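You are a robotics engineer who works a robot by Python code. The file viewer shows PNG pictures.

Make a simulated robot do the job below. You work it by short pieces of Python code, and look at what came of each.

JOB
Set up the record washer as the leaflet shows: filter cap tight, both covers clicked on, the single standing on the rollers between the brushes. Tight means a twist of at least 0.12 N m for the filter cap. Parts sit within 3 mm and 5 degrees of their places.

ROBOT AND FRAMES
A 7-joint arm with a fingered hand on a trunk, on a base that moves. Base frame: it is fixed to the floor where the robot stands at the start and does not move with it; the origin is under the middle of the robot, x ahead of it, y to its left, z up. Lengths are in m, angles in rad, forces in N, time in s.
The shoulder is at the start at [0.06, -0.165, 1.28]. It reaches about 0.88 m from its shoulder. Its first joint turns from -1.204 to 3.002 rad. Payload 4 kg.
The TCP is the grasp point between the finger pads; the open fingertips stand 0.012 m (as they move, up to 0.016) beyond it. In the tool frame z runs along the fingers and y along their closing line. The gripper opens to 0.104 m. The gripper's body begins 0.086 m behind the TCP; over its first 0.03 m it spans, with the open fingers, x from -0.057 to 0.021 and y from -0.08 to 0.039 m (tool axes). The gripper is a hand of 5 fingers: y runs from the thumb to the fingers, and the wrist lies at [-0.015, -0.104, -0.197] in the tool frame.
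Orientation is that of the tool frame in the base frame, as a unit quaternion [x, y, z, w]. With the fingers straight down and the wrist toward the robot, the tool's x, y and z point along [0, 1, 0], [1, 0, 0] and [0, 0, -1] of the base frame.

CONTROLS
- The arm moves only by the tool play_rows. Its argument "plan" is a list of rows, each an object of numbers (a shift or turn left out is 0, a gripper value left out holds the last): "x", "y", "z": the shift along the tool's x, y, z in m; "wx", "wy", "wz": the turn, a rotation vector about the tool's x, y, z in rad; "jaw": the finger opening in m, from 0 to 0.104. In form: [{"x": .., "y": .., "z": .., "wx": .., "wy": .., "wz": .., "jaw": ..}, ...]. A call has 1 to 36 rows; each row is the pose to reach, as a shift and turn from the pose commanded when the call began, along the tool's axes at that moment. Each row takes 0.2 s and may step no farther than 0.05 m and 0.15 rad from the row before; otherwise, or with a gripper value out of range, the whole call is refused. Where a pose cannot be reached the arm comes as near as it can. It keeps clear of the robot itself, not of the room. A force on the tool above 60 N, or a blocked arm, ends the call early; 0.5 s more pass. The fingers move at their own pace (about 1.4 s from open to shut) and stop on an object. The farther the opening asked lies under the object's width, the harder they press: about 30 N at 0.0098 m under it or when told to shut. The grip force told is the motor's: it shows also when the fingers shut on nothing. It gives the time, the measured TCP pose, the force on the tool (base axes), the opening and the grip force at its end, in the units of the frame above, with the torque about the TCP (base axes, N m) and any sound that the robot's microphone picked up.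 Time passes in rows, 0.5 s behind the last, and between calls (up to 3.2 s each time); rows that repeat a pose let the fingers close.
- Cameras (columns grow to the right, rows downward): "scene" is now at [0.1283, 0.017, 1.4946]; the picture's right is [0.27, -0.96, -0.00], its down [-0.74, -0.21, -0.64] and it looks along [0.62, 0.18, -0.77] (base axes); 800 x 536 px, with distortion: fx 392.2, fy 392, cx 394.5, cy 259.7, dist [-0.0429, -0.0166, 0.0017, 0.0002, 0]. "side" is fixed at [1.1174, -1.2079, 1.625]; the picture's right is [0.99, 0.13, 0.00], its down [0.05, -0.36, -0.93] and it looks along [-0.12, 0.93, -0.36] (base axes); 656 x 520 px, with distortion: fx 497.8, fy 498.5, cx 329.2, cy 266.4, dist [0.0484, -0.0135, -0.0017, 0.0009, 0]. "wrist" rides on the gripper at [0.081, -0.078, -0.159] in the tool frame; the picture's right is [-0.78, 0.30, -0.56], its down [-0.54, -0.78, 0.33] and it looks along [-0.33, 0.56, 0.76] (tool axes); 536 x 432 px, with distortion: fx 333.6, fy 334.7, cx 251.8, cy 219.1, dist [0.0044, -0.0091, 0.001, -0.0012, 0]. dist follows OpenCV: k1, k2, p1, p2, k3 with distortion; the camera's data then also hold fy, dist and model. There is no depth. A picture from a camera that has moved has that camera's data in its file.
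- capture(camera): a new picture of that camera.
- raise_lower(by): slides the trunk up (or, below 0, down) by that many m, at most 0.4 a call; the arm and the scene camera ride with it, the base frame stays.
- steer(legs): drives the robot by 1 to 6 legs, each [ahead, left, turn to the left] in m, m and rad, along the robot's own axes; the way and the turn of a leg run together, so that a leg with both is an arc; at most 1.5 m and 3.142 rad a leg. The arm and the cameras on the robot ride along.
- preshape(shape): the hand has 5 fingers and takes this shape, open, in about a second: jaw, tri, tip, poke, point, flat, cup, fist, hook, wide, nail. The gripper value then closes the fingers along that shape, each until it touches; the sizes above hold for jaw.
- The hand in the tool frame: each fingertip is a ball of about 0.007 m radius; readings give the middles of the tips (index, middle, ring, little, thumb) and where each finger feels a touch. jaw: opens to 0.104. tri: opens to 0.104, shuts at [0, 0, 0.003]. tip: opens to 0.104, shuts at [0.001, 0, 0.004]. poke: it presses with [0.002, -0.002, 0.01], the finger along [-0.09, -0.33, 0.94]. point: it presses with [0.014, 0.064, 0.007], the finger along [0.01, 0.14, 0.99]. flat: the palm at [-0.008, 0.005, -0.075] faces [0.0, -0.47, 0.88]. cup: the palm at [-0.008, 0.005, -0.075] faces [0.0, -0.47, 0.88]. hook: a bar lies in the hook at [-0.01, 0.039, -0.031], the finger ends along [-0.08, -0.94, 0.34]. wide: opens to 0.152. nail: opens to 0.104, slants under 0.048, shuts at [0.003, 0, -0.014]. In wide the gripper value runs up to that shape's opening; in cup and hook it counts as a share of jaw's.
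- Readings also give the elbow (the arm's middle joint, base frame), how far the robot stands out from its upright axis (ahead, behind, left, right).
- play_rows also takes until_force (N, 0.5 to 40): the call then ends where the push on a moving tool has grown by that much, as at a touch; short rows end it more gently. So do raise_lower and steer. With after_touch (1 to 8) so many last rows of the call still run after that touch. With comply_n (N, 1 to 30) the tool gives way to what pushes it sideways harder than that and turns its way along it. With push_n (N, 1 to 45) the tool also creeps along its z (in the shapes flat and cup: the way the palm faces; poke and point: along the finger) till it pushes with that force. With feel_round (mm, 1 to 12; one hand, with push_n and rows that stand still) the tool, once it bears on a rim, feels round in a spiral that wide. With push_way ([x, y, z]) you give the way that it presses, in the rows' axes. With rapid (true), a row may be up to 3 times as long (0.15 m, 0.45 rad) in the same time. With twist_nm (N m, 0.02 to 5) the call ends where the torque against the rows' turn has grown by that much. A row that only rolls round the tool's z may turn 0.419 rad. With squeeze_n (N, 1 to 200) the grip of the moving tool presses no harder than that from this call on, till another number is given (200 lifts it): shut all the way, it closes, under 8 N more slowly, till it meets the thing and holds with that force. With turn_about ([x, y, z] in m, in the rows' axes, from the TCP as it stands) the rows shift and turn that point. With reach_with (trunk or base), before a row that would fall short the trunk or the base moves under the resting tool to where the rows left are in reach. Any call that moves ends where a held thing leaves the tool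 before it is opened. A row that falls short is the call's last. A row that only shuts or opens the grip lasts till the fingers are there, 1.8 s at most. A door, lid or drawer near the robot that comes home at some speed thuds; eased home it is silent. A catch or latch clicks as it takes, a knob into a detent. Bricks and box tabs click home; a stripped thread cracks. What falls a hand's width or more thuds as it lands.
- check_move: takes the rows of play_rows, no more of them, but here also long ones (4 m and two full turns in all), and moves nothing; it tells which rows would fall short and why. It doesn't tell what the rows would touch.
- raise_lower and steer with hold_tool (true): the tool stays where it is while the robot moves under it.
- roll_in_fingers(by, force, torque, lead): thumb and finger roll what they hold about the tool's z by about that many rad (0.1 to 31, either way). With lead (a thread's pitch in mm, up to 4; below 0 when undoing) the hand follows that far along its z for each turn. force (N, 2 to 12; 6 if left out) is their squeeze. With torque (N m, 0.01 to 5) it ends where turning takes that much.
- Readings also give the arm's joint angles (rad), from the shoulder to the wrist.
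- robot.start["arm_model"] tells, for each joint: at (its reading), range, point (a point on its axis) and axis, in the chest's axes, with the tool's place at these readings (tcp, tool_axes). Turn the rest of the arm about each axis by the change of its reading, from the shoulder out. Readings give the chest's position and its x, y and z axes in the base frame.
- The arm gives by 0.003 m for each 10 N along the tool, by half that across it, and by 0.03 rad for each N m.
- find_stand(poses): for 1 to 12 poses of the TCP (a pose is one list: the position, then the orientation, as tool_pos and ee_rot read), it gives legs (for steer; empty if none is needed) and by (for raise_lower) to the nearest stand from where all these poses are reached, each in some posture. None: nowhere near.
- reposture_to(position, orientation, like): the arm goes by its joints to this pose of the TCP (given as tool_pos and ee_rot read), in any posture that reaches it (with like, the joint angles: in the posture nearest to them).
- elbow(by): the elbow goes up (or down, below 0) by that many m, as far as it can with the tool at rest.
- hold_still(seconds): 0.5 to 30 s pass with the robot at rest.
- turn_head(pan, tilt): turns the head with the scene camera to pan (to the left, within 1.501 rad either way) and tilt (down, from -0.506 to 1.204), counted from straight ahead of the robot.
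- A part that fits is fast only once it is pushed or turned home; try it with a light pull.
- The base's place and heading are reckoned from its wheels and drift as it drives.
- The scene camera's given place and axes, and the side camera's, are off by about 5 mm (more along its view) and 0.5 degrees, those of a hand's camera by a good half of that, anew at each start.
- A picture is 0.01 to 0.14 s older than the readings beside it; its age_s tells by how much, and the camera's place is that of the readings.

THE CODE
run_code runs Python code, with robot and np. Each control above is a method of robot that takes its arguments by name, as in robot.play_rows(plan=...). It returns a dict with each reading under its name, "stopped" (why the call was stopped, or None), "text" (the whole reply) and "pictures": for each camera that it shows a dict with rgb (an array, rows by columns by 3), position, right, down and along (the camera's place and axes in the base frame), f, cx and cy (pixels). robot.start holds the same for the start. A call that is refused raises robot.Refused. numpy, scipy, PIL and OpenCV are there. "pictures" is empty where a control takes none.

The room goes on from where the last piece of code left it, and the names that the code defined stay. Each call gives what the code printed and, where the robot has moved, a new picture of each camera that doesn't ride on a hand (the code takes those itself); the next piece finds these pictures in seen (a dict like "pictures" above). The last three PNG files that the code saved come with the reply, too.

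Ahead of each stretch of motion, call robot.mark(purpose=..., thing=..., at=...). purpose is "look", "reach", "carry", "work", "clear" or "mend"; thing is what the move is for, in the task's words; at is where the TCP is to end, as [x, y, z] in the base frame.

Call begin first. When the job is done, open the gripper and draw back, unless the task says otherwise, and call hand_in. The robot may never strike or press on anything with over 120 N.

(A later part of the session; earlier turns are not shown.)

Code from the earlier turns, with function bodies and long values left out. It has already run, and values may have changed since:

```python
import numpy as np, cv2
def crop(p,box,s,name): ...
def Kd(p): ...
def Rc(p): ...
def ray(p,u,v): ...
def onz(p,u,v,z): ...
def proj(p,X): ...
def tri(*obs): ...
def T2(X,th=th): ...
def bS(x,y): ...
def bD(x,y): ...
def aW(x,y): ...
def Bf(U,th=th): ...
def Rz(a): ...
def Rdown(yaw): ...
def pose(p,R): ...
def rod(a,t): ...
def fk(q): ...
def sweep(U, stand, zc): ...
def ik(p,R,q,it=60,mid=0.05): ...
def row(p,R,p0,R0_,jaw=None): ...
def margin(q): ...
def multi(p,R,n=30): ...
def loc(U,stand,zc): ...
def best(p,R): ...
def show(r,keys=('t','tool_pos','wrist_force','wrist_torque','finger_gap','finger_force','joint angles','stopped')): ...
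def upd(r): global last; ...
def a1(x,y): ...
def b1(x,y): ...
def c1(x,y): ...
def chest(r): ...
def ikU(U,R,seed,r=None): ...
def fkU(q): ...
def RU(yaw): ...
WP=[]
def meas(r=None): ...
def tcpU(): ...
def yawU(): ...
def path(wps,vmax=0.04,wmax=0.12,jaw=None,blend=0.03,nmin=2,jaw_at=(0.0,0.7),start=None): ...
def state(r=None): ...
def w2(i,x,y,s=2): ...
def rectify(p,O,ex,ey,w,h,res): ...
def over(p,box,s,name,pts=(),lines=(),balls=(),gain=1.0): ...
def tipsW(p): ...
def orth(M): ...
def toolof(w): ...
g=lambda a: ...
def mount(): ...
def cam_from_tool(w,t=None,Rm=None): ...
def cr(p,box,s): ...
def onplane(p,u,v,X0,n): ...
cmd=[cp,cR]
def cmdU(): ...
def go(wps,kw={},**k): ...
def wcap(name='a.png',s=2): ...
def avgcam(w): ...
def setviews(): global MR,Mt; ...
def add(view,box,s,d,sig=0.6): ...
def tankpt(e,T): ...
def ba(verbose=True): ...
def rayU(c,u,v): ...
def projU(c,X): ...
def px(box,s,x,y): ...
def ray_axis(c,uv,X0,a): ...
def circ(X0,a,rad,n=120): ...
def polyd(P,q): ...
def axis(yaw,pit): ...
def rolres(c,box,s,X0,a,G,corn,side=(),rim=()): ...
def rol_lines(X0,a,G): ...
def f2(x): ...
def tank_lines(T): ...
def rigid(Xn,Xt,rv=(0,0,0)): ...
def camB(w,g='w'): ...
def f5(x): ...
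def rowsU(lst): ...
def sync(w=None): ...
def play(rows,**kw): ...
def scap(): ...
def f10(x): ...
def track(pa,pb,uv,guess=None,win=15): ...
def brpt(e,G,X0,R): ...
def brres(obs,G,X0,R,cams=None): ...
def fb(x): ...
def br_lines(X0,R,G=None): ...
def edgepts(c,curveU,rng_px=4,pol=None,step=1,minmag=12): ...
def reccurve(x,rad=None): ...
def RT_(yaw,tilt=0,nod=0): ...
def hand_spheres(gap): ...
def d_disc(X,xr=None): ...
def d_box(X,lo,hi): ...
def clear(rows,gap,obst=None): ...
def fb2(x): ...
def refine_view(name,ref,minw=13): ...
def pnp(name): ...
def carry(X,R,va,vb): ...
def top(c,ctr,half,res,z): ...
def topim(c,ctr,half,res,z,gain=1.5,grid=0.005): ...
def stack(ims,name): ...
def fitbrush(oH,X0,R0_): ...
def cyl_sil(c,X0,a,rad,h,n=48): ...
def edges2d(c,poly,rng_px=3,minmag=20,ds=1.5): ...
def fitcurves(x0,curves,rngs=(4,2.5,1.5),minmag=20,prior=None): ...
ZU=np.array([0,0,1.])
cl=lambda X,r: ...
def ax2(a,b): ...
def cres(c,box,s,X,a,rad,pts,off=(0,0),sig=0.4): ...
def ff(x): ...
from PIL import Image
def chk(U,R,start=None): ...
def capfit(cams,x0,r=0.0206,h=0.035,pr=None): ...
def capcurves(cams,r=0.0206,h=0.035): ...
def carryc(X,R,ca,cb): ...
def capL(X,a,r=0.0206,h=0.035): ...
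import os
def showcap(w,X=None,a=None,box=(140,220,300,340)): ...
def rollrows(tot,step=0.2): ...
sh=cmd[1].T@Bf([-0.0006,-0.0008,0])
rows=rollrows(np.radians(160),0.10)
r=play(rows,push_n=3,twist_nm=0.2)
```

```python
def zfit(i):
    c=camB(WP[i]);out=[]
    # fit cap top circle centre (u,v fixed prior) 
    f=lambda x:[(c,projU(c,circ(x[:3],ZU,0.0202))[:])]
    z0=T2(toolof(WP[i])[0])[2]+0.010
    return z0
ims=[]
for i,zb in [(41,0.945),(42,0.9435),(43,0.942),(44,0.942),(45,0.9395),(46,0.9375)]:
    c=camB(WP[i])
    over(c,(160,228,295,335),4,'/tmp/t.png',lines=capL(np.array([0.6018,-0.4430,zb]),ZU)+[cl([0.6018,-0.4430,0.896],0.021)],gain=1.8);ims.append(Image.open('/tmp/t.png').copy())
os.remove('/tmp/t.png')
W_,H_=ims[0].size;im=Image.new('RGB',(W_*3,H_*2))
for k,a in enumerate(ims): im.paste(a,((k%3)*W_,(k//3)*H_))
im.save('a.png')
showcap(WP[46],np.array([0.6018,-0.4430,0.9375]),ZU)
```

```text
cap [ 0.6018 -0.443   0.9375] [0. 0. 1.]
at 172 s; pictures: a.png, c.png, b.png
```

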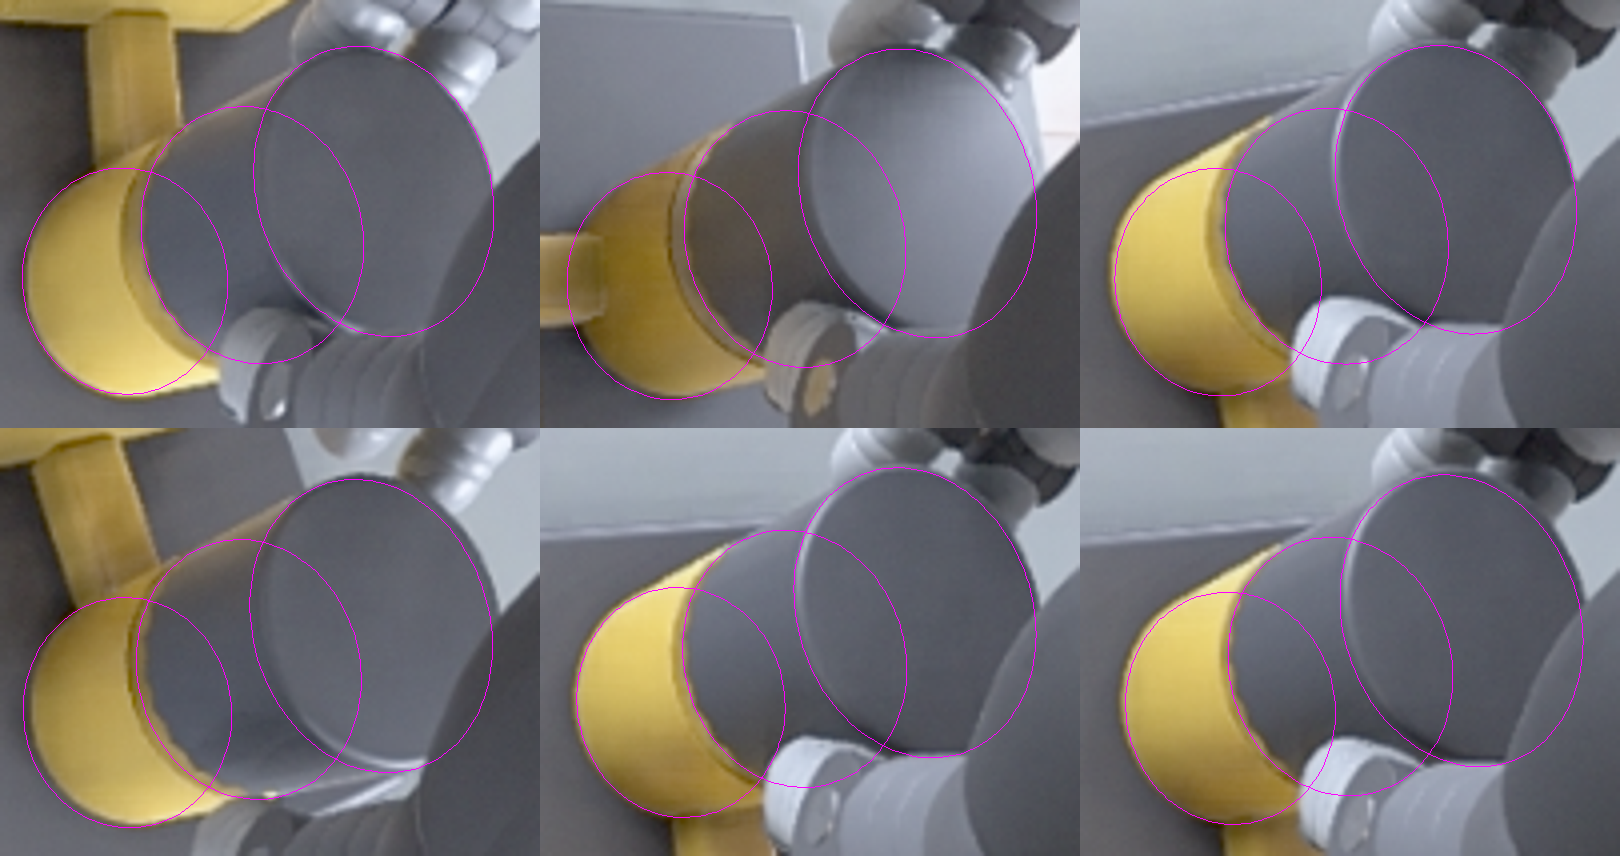

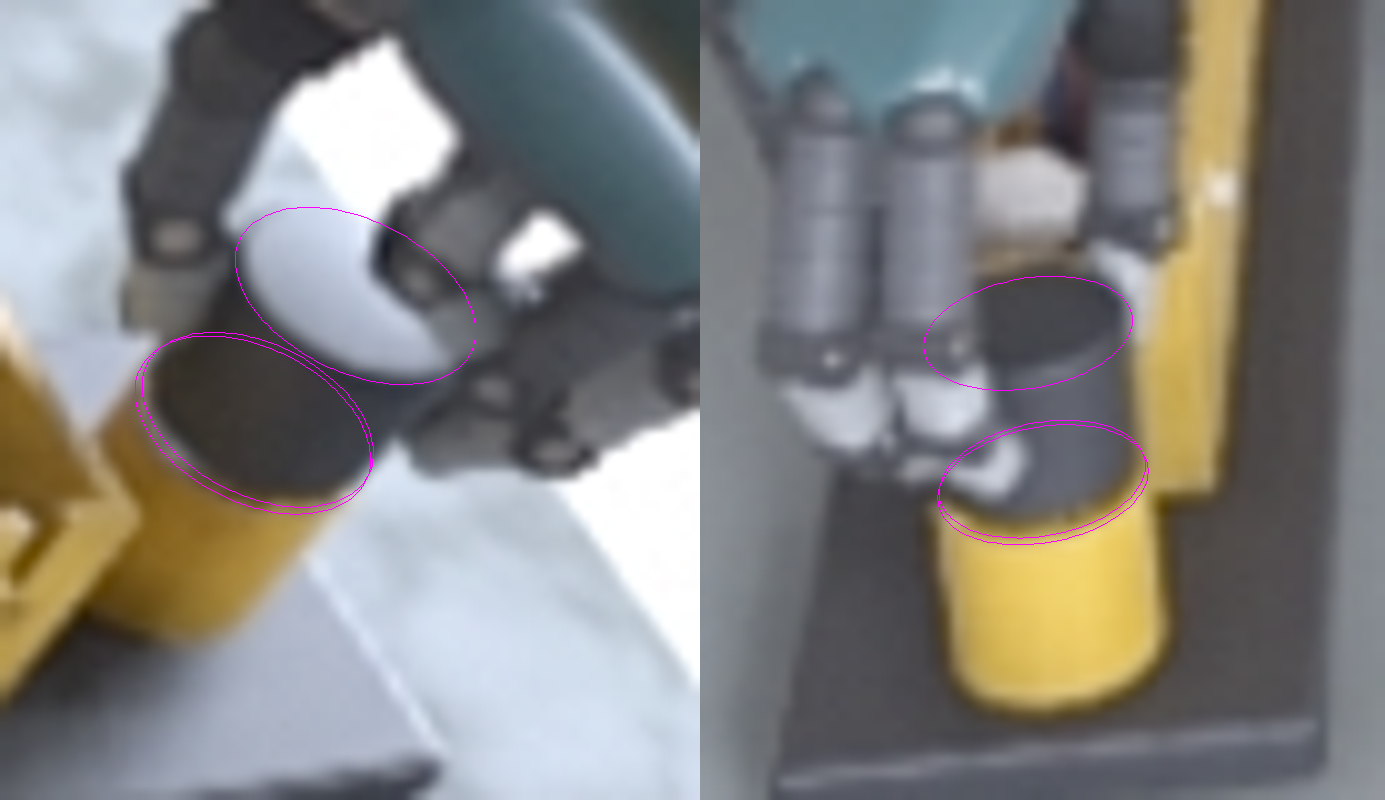

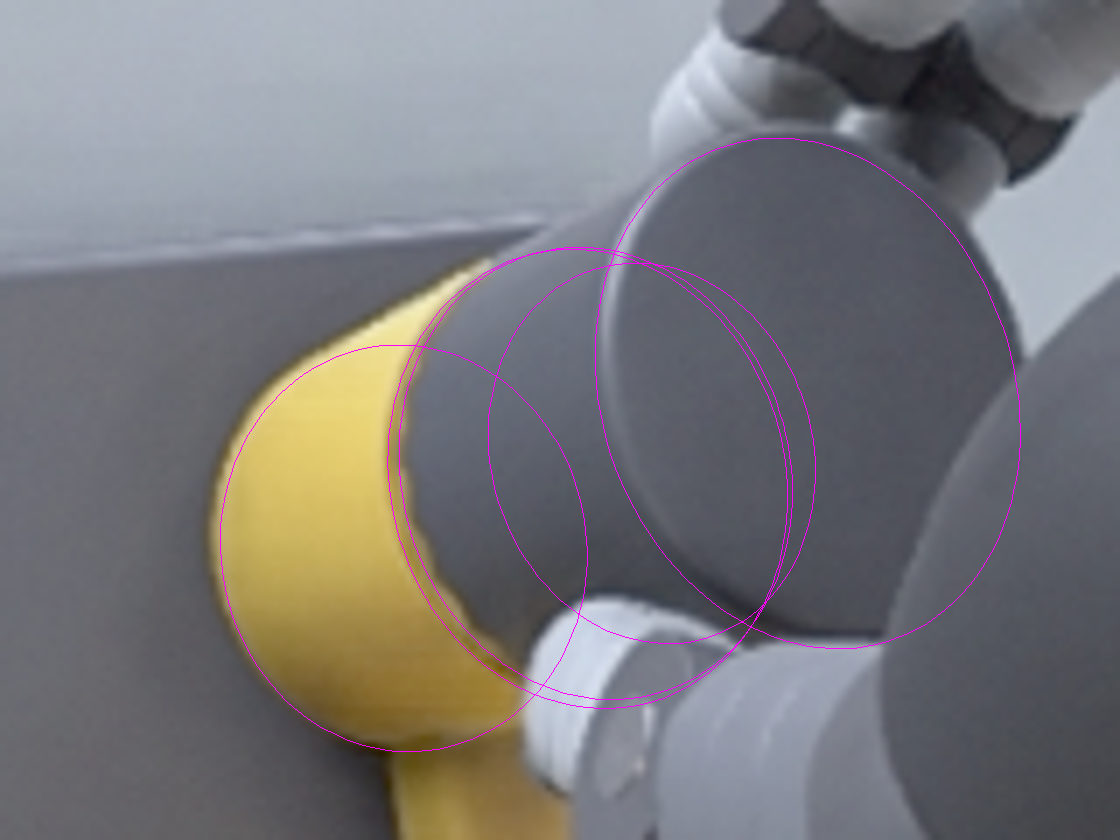

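```python
def stroke(back=160,up=0.002,sh=(0,0),tw=0.2,step=0.10):
    robot.mark(purpose='reach',thing='filter cap',at=list(Bf([0.6020,-0.4428,0.963])))
    s_=cmd[1].T@Bf([sh[0],sh[1],0])
    rows=[{'jaw':0.054,'z':-0.0008}]+[dict(l,z=-up,x=float(s_[0]),y=float(s_[1])) for l in rollrows(-np.radians(back),0.30)]
    c=robot.check_move(plan=rows)['text'];assert c.startswith('every row'),c
    r=play(rows)
    r=play([{'jaw':0.0}],squeeze_n=14)
    robot.mark(purpose='work',thing='filter cap',at=list(Bf([0.6020,-0.4428,0.961])))
    rows=rollrows(np.radians(back),step)
    c=robot.check_move(plan=rows)['text'];assert c.startswith('every row'),c
    r=play(rows,push_n=3,twist_nm=tw)
    print(r['text'][:300]);return r
r=stroke(160,0.0025,(0.0004,-0.0002))
w=wcap('w.png');setviews()
```

```text
t 176.4 U [ 0.6009 -0.4428  0.9636] yaw 34.7 z [ 0.008  0.001 -1.   ] F(U) [ 0.   0.5 -0.9] M(U) [ 0.03 -0.03  0.  ] gap 0.0543 grip 0.1 q [0.497, 1.564, -0.892, 1.141, 2.409, -0.916, -1.302] stopped None
    fingertips: [[0.0087, 0.0344, 0.004], [-0.0087, 0.0337, 0.0046], [-0.0239, -0.0077, -0.0563], [-0.0352, -0.0081, -0.0628], [-0.0005, -0.0355, 0.003]]
    joints allow a turn about the tool's z of: [0.524, -0.873]
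    meas-cmd mm [-1.2  1.   0.8] rot mrad [ 1. -8. -5.]
t 178.1 U [ 0.6008 -0.4431  0.9631] yaw 34.5 z [ 0.006  0.001 -1.   ] F(U) [ 0.7 -0.5 -0.9] M(U) [ 0.06 -0.01 -0.03] gap 0.0333 grip 13.4 q [0.497, 1.564, -0.892, 1.141, 2.407, -0.913, -1.297] stopped None
    mean force: [0.37, 0.51, 0.02]
    fingertips: [[0.0088, 0.023, 0.0034], [-0.0086, 0.0241, 0.0044], [-0.0252, -0.0072, -0.061], [-0.0357, -0.0084, -0.0659], [0.0006, -0.0257, 0.0027]]
    touch: [[0.0085, 0.0189, 0.0038], [-0.0083, 0.0186, 0.0042], -, -, [-0.0003, -0.0208, 0.0032]]
    joints allow a turn about the tool's z of: [0.524, -0.873]
    meas-cmd mm [-1.4  0.8  0.3] rot mrad [ 1. -6. -9.]
t 184.3 U [ 0.6019 -0.4446  0.9609] yaw -125.2 z [ 0.004 -0.006 -1.   ] F(U) [ 3.8 -1.1  4.7] M(U) [ 0.02 -0.01  0.04] gap 0.0329 grip 14.4 q [0.567, 1.084, -0.431, 1.272, 0.565, -1.981, 2.084] stopped None
    fingertips: [[0.0091, 0.022, 0.0043], [-0.0079, 0.0228, 0.0023], [-0.0255, -0.0047, -0.0665], [-0.037, -0.0066, -0.0708], [0.0006, -0.0257, 0.0027]]
    touch: [[0.0081, 0.0179, 0.003], [-0.0079, 0.0197, 0.0034], -, -, [0.0002, -0.0208, 0.0029]]
    joints allow a turn about the tool's z of: [1.047, -1.745]
    meas-cmd mm [0. 0. 0.] rot mrad [-6. -4. -4.]
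t: 184.3
tool_pos: [0.7, -0.2645, 0.9609]
ee_rot: [0.986, -0.169, 0.003, 0.002]
wrist_force: [4.0, 0.0, 4.7]
wrist_torque: [0.02, 0.0, 0.04]
finger_gap: 0.0329
finger_force: 14.4
shape: tri
fingertips: [[0.0091, 0.022, 0.0043], [-0.0079, 0.0228, 0.0023], [-0.0255, -0.0047, -0.0665], [-0.037, -0.0066
wrist pic 47 tool from cam [ 0.6009 -0.4434  0.9605]
at 184 s; pictures: scene, side, w.png
```

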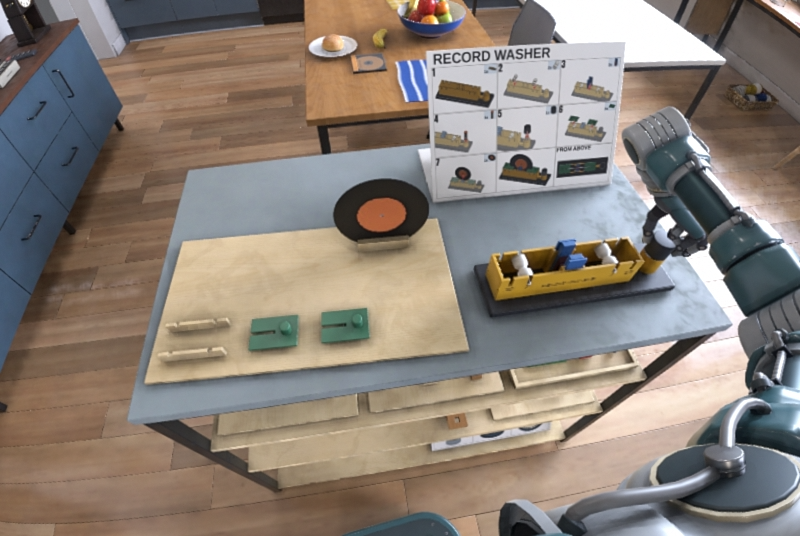

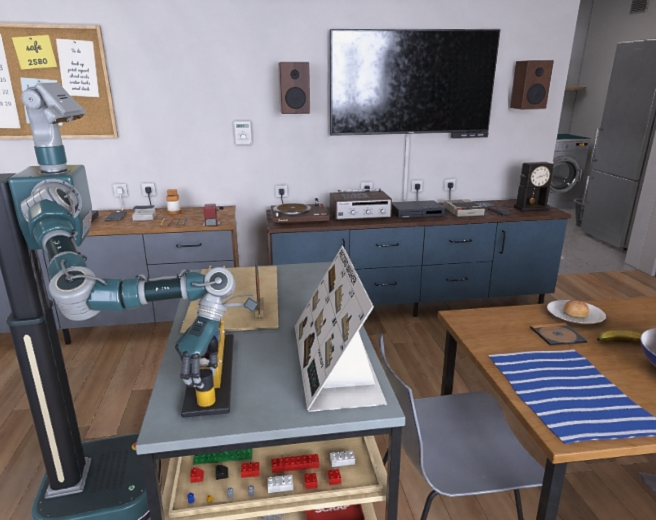

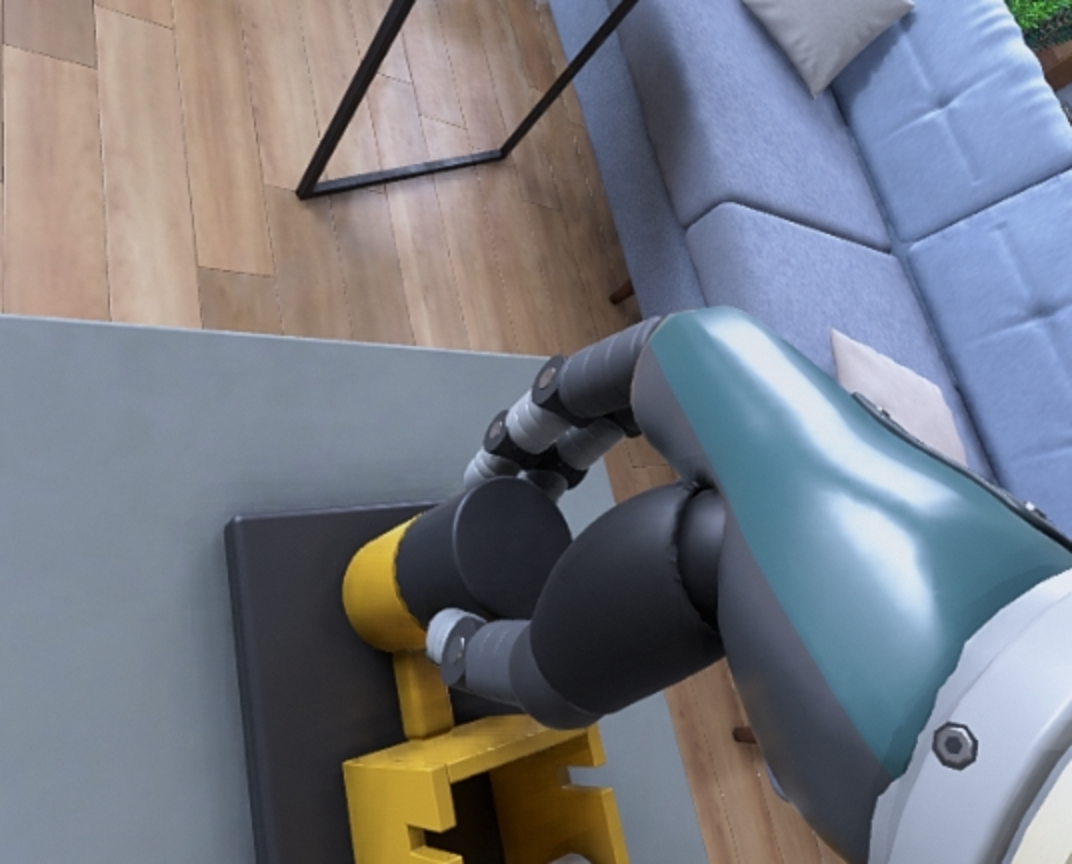

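```python
ims=[]
for i in [43,45,46,47]:
    c=camB(WP[i])
    over(c,(160,245,240,335),9,'/tmp/t.png',gain=1.6);ims.append(Image.open('/tmp/t.png').copy())
os.remove('/tmp/t.png')
W_,H_=ims[0].size;im=Image.new('RGB',(W_*2,H_*2))
for k,a in enumerate(ims): im.paste(a,((k%2)*W_,(k//2)*H_))
im.resize((1200,1350)).save('a.png')
```

```text
at 184 s; pictures: a.png
```

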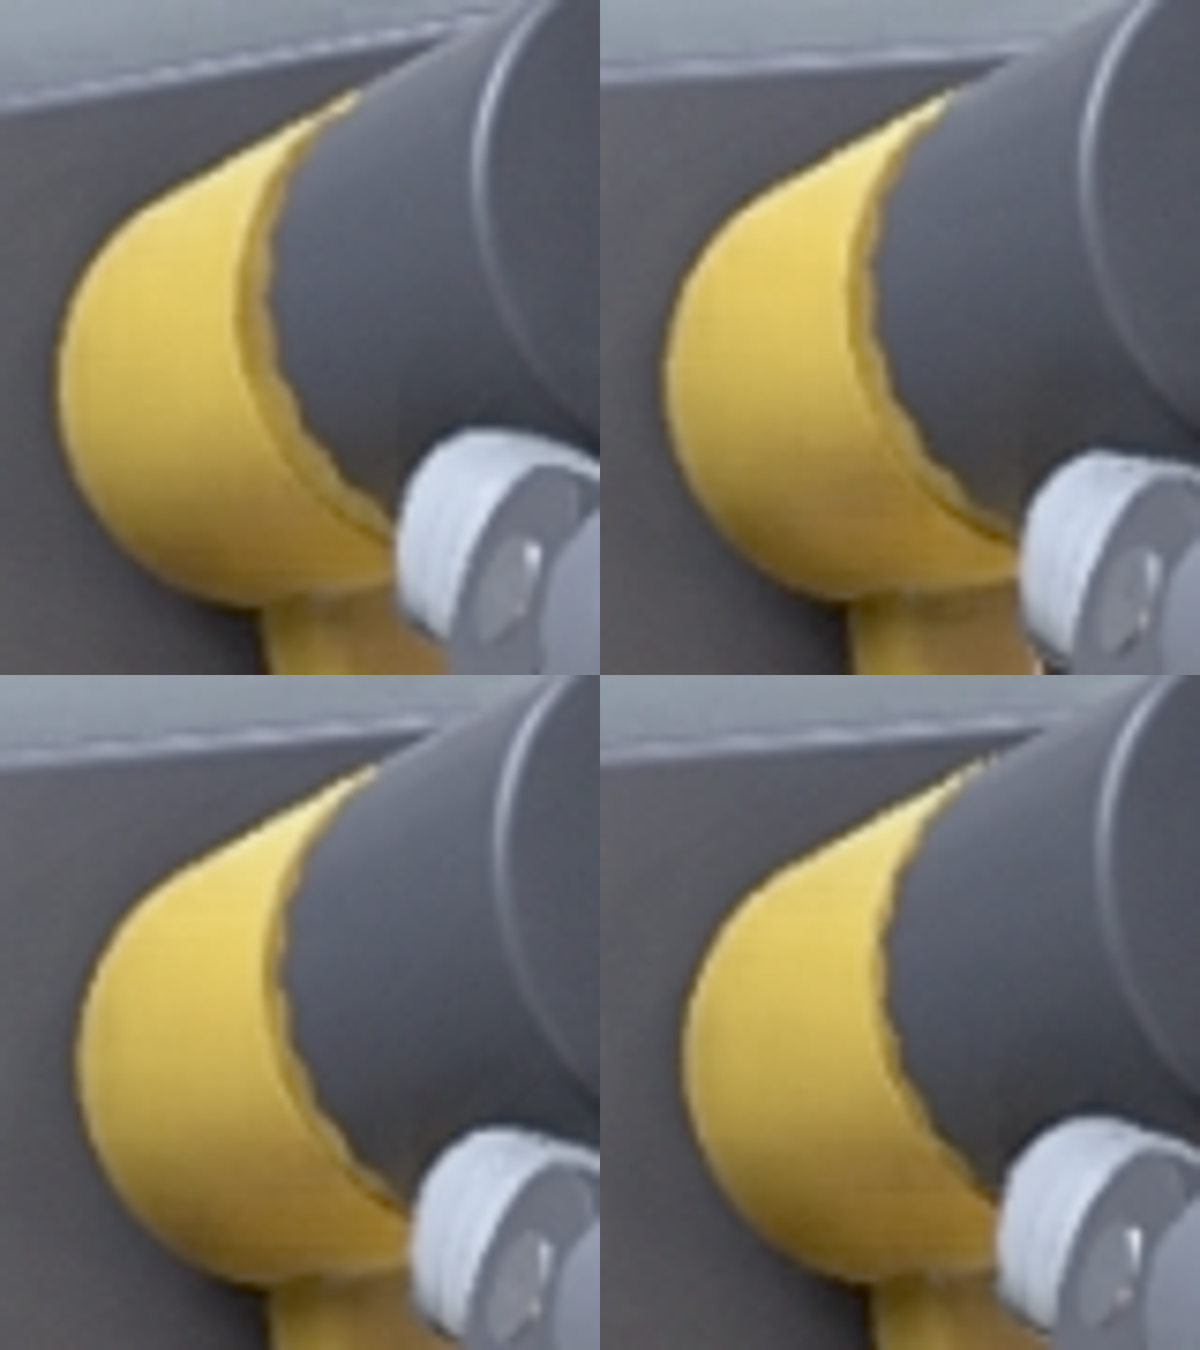

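```python
r=stroke(160,0.002,(0.0007,-0.0001))
w=wcap('w.png');setviews()
```

```text
t 190.1 U [ 0.6027 -0.4451  0.9618] yaw 34.7 z [-0.002  0.001 -1.   ] F(U) [-0.4  1.1  0. ] M(U) [-0.   -0.01 -0.04] gap 0.0539 grip 0.0 q [0.483, 1.548, -0.862, 1.122, 2.382, -0.929, -1.29] stopped None
    fingertips: [[0.0089, 0.0341, 0.0046], [-0.0083, 0.0342, 0.0044], [-0.0245, -0.0078, -0.0557], [-0.0368, -0.0087, -0.0623], [0.0002, -0.0348, 0.0026]]
    joints allow a turn about the tool's z of: [0.524, -0.873]
    meas-cmd mm [ 0.1 -0.3 -1.1] rot mrad [ 1.  2. -5.]
t 191.4 U [ 0.6025 -0.445   0.9616] yaw 34.7 z [-0.002  0.001 -1.   ] F(U) [ 0.3 -0.5 -0.5] M(U) [-0.01  0.01  0.  ] gap 0.0351 grip 14.1 q [0.483, 1.548, -0.862, 1.122, 2.384, -0.929, -1.292] stopped None
    mean force: [-0.21, 0.17, 0.29]
    fingertips: [[0.0087, 0.0239, 0.0042], [-0.0092, 0.0226, 0.0041], [-0.0255, -0.0071, -0.0567], [-0.036, -0.0084, -0.0629], [0.0001, -0.0263, 0.0032]]
    touch: [[0.0079, 0.0191, 0.0043], [-0.0071, 0.0178, 0.0038], -, -, [0.0002, -0.0215, 0.0026]]
    joints allow a turn about the tool's z of: [0.524, -0.873]
    meas-cmd mm [-0.1 -0.3 -1.3] rot mrad [ 1.  2. -5.]
t 197.6 U [ 0.6006 -0.4442  0.9589] yaw -125.0 z [ 0.003 -0.008 -1.   ] F(U) [-7.   5.   3.2] M(U) [0.02 0.03 0.06] gap 0.0324 grip 13.3 q [0.578, 1.086, -0.452, 1.262, 0.571, -1.969, 2.086] stopped None
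    fingertips: [[0.0077, 0.0232, 0.0041], [-0.0097, 0.0222, 0.0033], [-0.0251, -0.0045, -0.0663], [-0.0375, -0.0055, -0.0706], [-0.0004, -0.0264, 0.0029]]
    touch: [[0.0071, 0.0192, 0.0044], [-0.0071, 0.0181, 0.0031], -, -, [0.0004, -0.0213, 0.0031]]
    joints allow a turn about the tool's z of: [1.047, -1.745]
    meas-cmd mm [0. 0. 0.] rot mrad [-8. -3.  0.]
t: 197.6
tool_pos: [0.6987, -0.2644, 0.9589]
ee_rot: [0.986, -0.167, 0.003, 0.003]
wrist_force: [-8.1, 2.9, 3.2]
wrist_torque: [0.01, 0.03, 0.06]
finger_gap: 0.0324
finger_force: 13.3
shape: tri
fingertips: [[0.0077, 0.0232, 0.0041], [-0.0097, 0.0222, 0.0033], [-0.0251, -0.0045, -0.0663], [-0.0375, 
wrist pic 48 tool from cam [ 0.6015 -0.4442  0.9585]
at 198 s; pictures: scene, side, w.png
```

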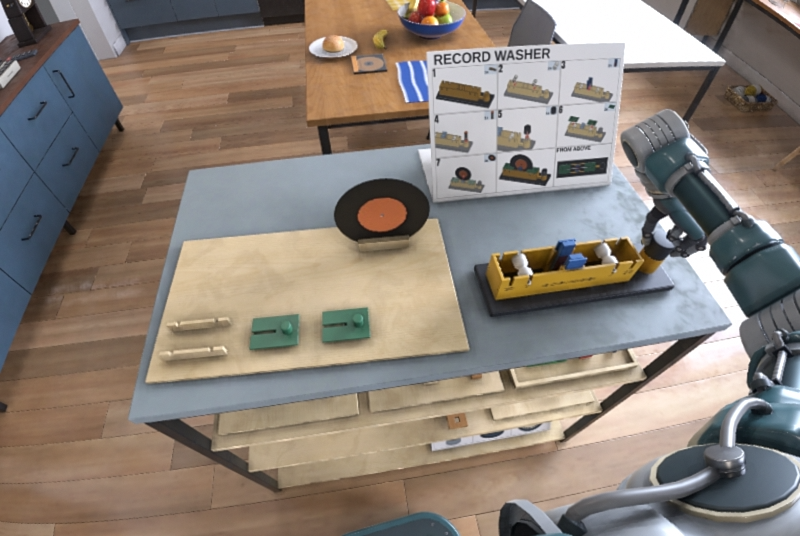

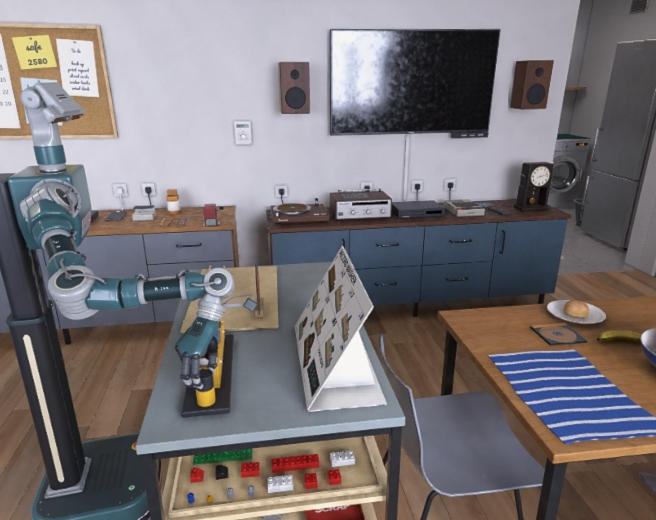

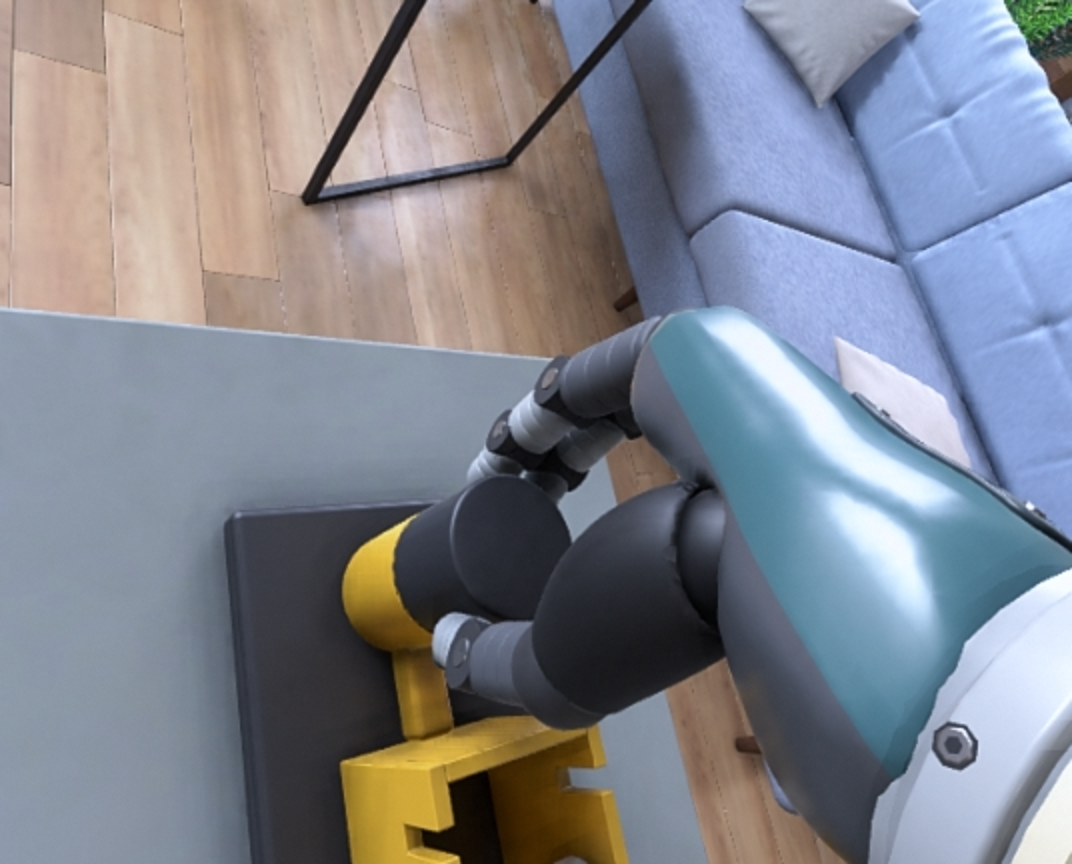

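```python
ims=[]
for i in [45,46,47,48]:
    c=camB(WP[i])
    over(c,(160,245,240,335),9,'/tmp/t.png',gain=1.6);ims.append(Image.open('/tmp/t.png').copy())
os.remove('/tmp/t.png')
W_,H_=ims[0].size;im=Image.new('RGB',(W_*2,H_*2))
for k,a in enumerate(ims): im.paste(a,((k%2)*W_,(k//2)*H_))
im.resize((1200,1350)).save('a.png')
showcap(WP[48],np.array([0.6018,-0.4430,0.9370]),ZU)
```

```text
cap [ 0.6018 -0.443   0.937 ] [0. 0. 1.]
at 198 s; pictures: a.png, c.png, b.png
```

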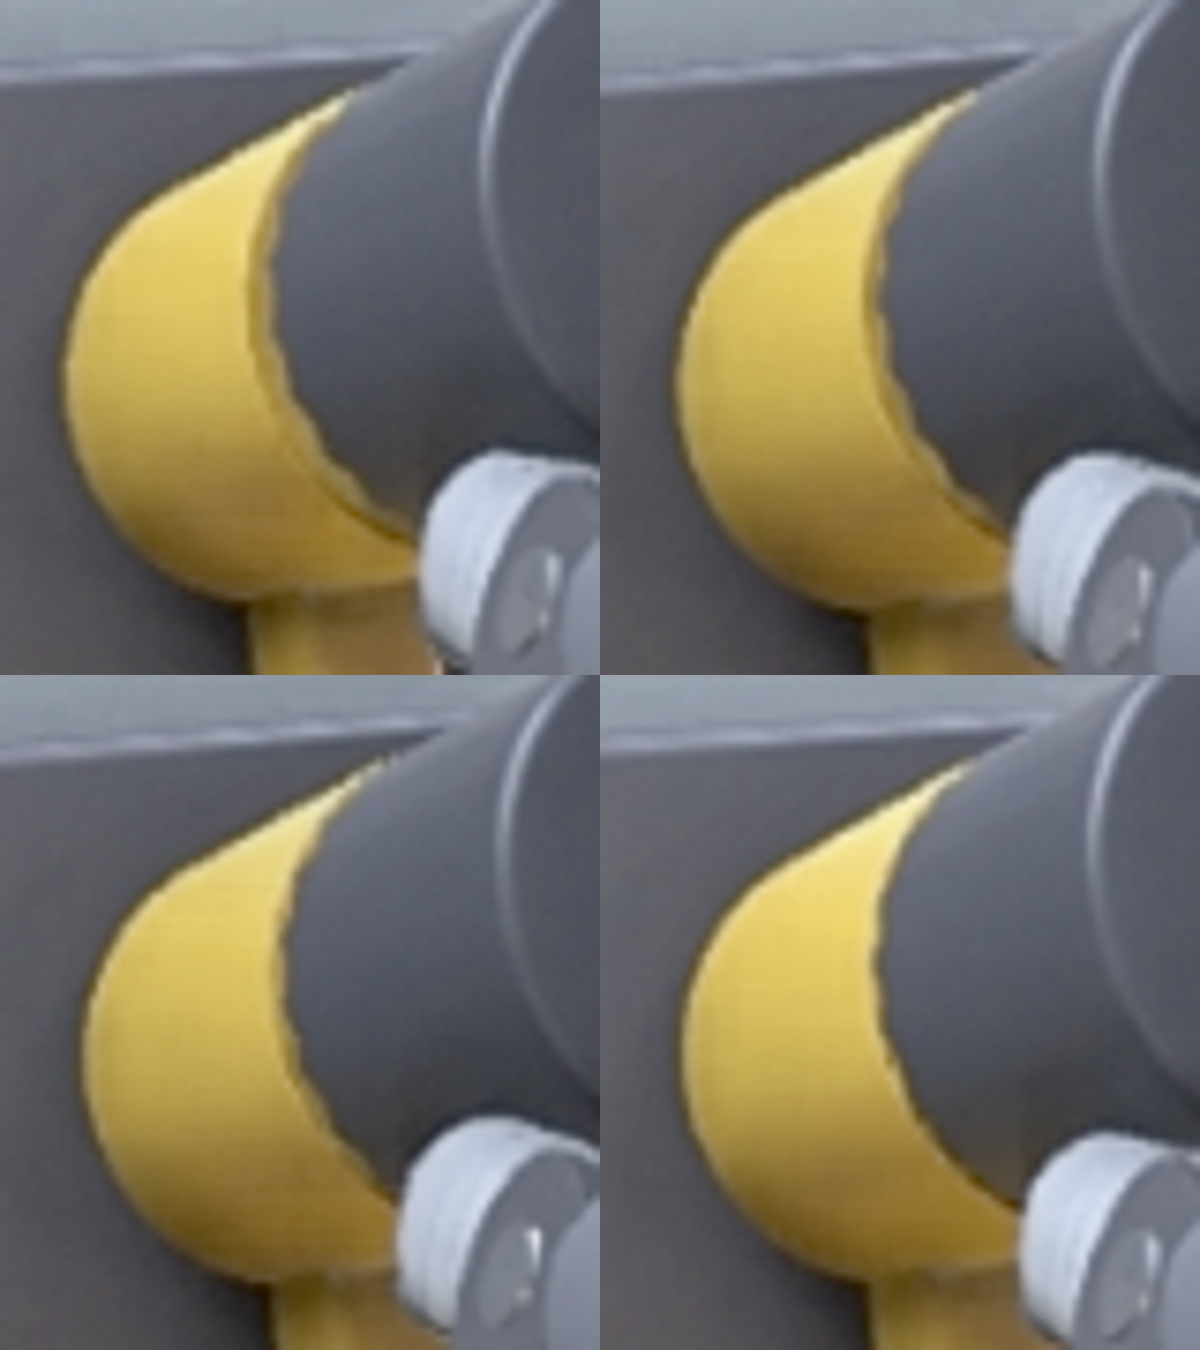

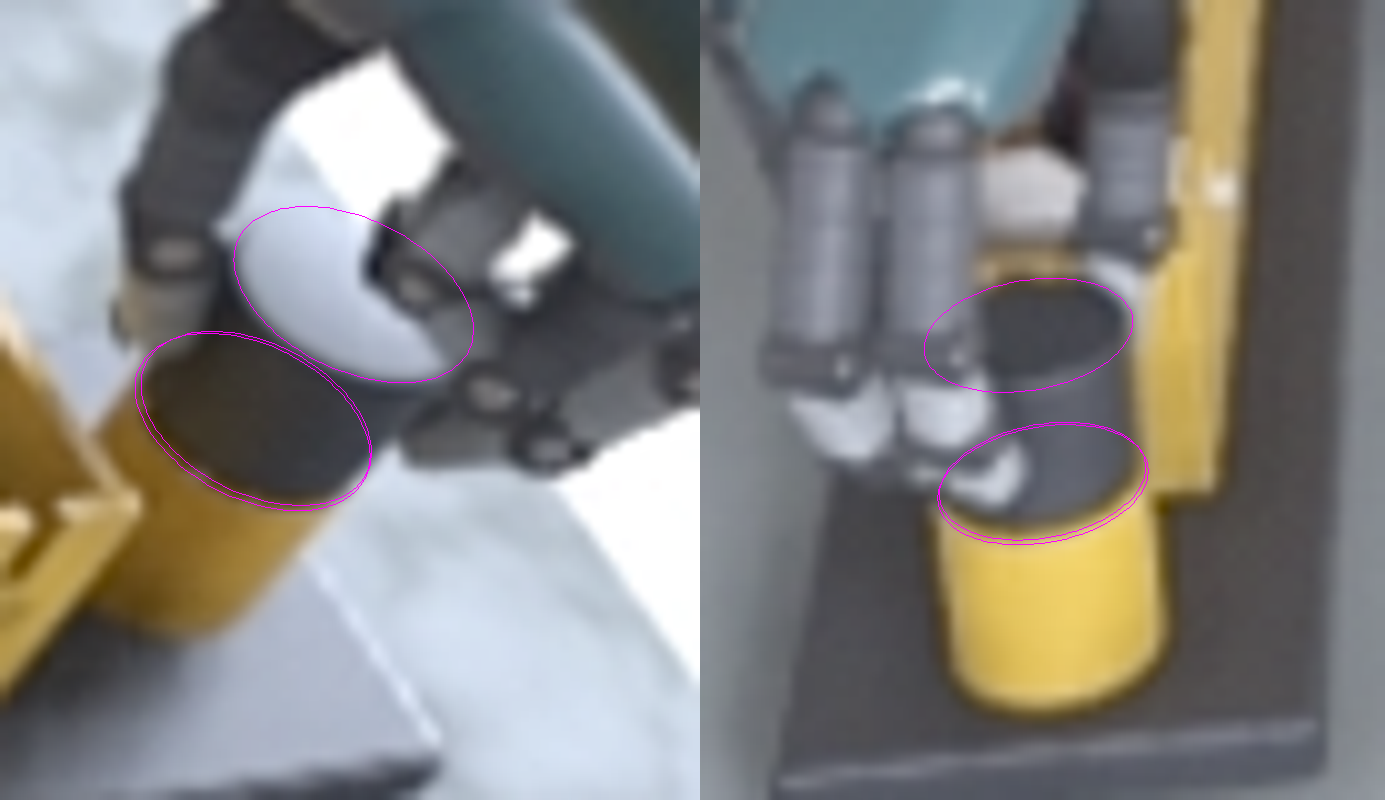

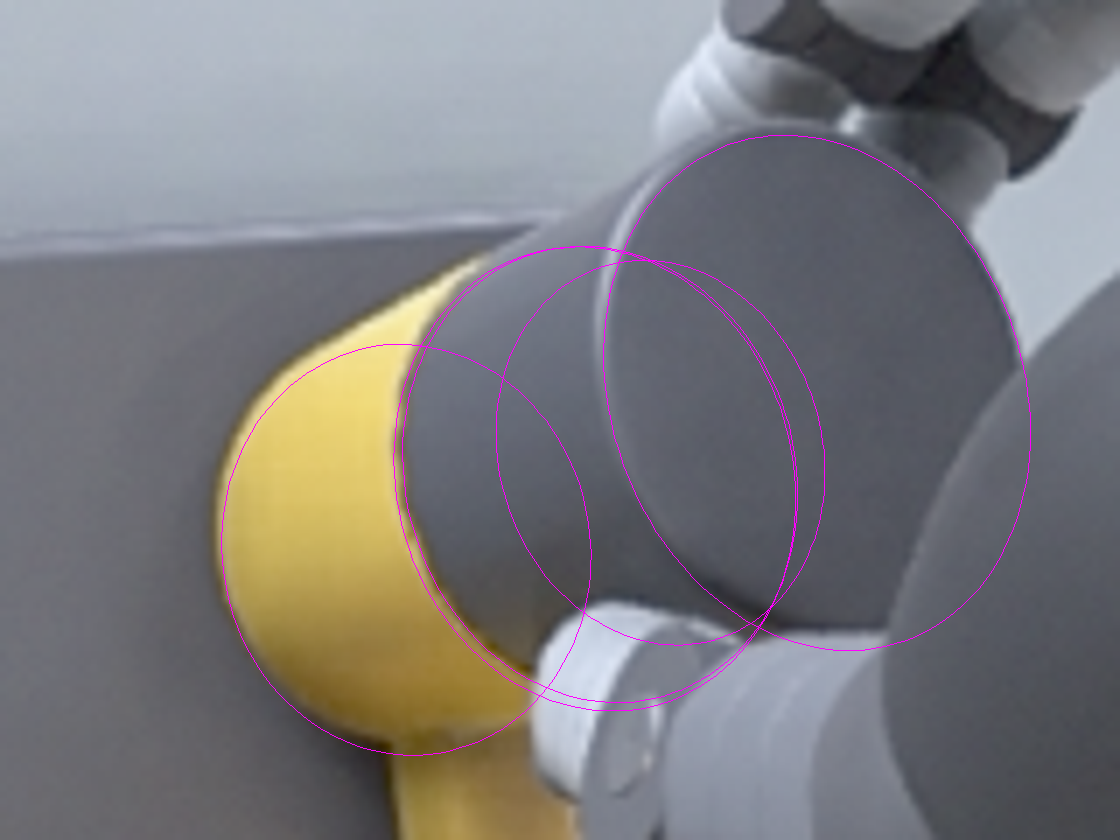

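```python
r=stroke(150,0.0025,(-0.0008,0.0011),tw=0.2,step=0.085)
w=wcap('w.png');setviews()
```

```text
t 202.6 U [ 0.6043 -0.4431  0.9601] yaw 25.0 z [ 0.009 -0.002 -1.   ] F(U) [ 0.2  0.5 -1.1] M(U) [-0.01  0.   -0.02] gap 0.0542 grip 0.0 q [0.435, 1.618, -0.902, 1.239, 2.421, -0.737, -1.14] stopped None
    fingertips: [[0.0092, 0.0342, 0.004], [-0.0091, 0.0341, 0.0045], [-0.025, -0.0078, -0.0558], [-0.0356, -0.0082, -0.062], [0.0008, -0.0353, 0.0033]]
    joints allow a turn about the tool's z of: [0.349, -1.047]
    meas-cmd mm [ 4.4 -0.  -1.3] rot mrad [-2. -9. -1.]
t 203.9 U [ 0.603  -0.4429  0.9587] yaw 24.8 z [ 0.009 -0.002 -1.   ] F(U) [-0.8 -0.1 -0.3] M(U) [ 0.01 -0.05  0.  ] gap 0.0336 grip 10.0 q [0.433, 1.62, -0.902, 1.239, 2.419, -0.735, -1.134] stopped None
    mean force: [0.27, 0.03, 0.05]
    fingertips: [[0.0093, 0.0235, 0.0041], [-0.0089, 0.0225, 0.0046], [-0.0245, -0.0067, -0.0572], [-0.0363, -0.0078, -0.0635], [0.0001, -0.0259, 0.0027]]
    touch: [[0.008, 0.0191, 0.0034], [-0.007, 0.0185, 0.0038], -, -, [0.0006, -0.0213, 0.0029]]
    joints allow a turn about the tool's z of: [0.349, -1.047]
    meas-cmd mm [ 3.1  0.2 -2.7] rot mrad [-2. -9. -3.]
t 207.9 U [ 0.6033 -0.4442  0.9578] yaw -39.8 z [-0.001 -0.004 -1.   ] F(U) [-1.  -0.7  1.5] M(U) [-0.   -0.04  0.18] gap 0.033 grip 14.2 q [0.058, 1.738, -0.621, 1.653, 0.941, -0.661, 1.323] stopped stopped in row 15: the torque grew by the amount asked; the commanded pose is now the measured one
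    fingertips: [[0.0092, 0.0236, 0.0037], [-0.008, 0.0231, 0.0042], [-0.025, -0.0046, -0.0661], [-0.0374, -0.0065, -0.0697], [-0.002, -0.0253, 0.003]]
    touch: [[0.0074, 0.0179, 0.004], [-0.007, 0.0181, 0.0036], -, -, [-0.0008, -0.0213, 0.0037]]
    joints allow a turn about the tool's z of: [2.618, -0.349]
    stopped in row 15: the torque grew by the amount asked; the commanded pose is now the measured one
    meas-cmd mm [0. 0. 0.] rot mrad [  -3.    4. 1486.]
t: 207.9
tool_pos: [0.7013, -0.2637, 0.9578]
ee_rot: [0.839, 0.544, -0.001, 0.002]
wrist_force: [-0.8, -1.0, 1.5]
wrist_torque: [0.01, -0.04, 0.18]
finger_gap: 0.033
finger_force: 14.2
shape: tri
fingertips: [[0.0092, 0.0236, 0.0037], [-0.008, 0.0231, 0.0042], [-0.025, -0.0046, -0.0661], [-0.0374, -
wrist pic 49 tool from cam [ 0.6025 -0.444   0.9599]
at 208 s; pictures: scene, side, w.png
```

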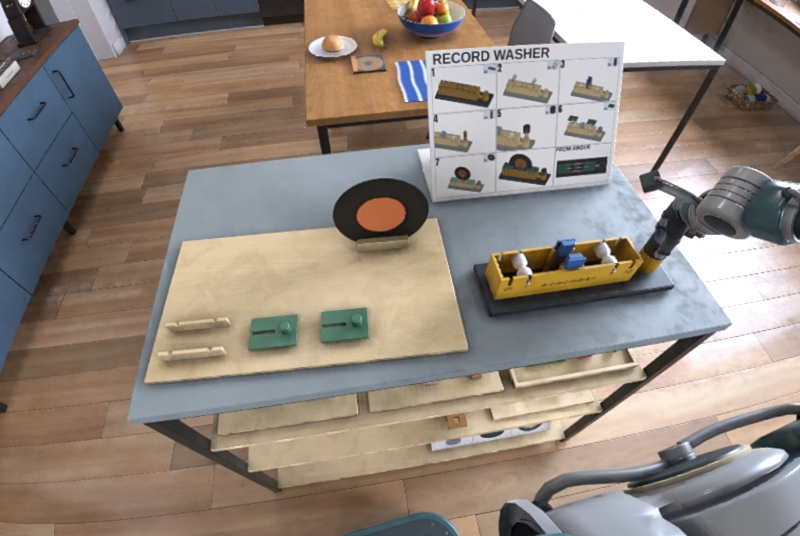

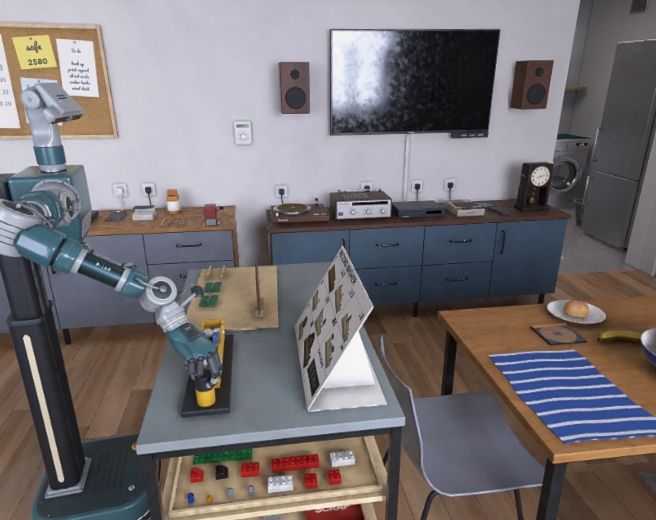

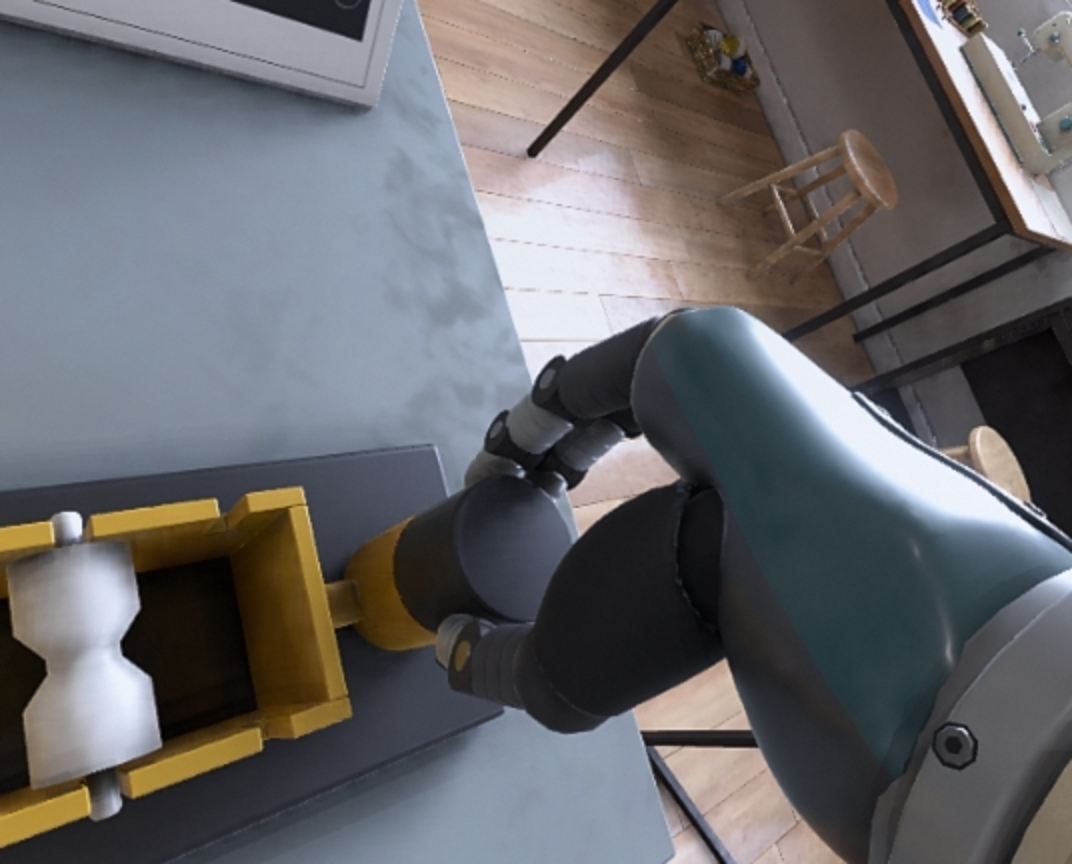

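```python
for k in range(4):
    r=robot.capture(camera='side');print({k:v for k,v in r.items() if k in('t','wrist_torque','wrist_force')})
print(r['text'][:600])
ims=[Image.fromarray(WP[i]['rgb']) for i in [0,20,30,31]]
im=Image.new('RGB',(536*2,432*2))
for k,a in enumerate(ims): im.paste(a,((k%2)*536,(k//2)*432))
im.resize((1608,1296),Image.BICUBIC).save('a.png')
for i in [0,20,30,31]: print(i,T2(WP[i]['position']))
```

```text
{}
{}
{}
{}
taken
0 [0.4739 0.2322 1.3086]
20 [ 0.5196 -0.1044  1.105 ]
30 [0.5229 0.1793 1.1562]
31 [0.521  0.1762 1.1081]
at 208 s; pictures: a.png
```

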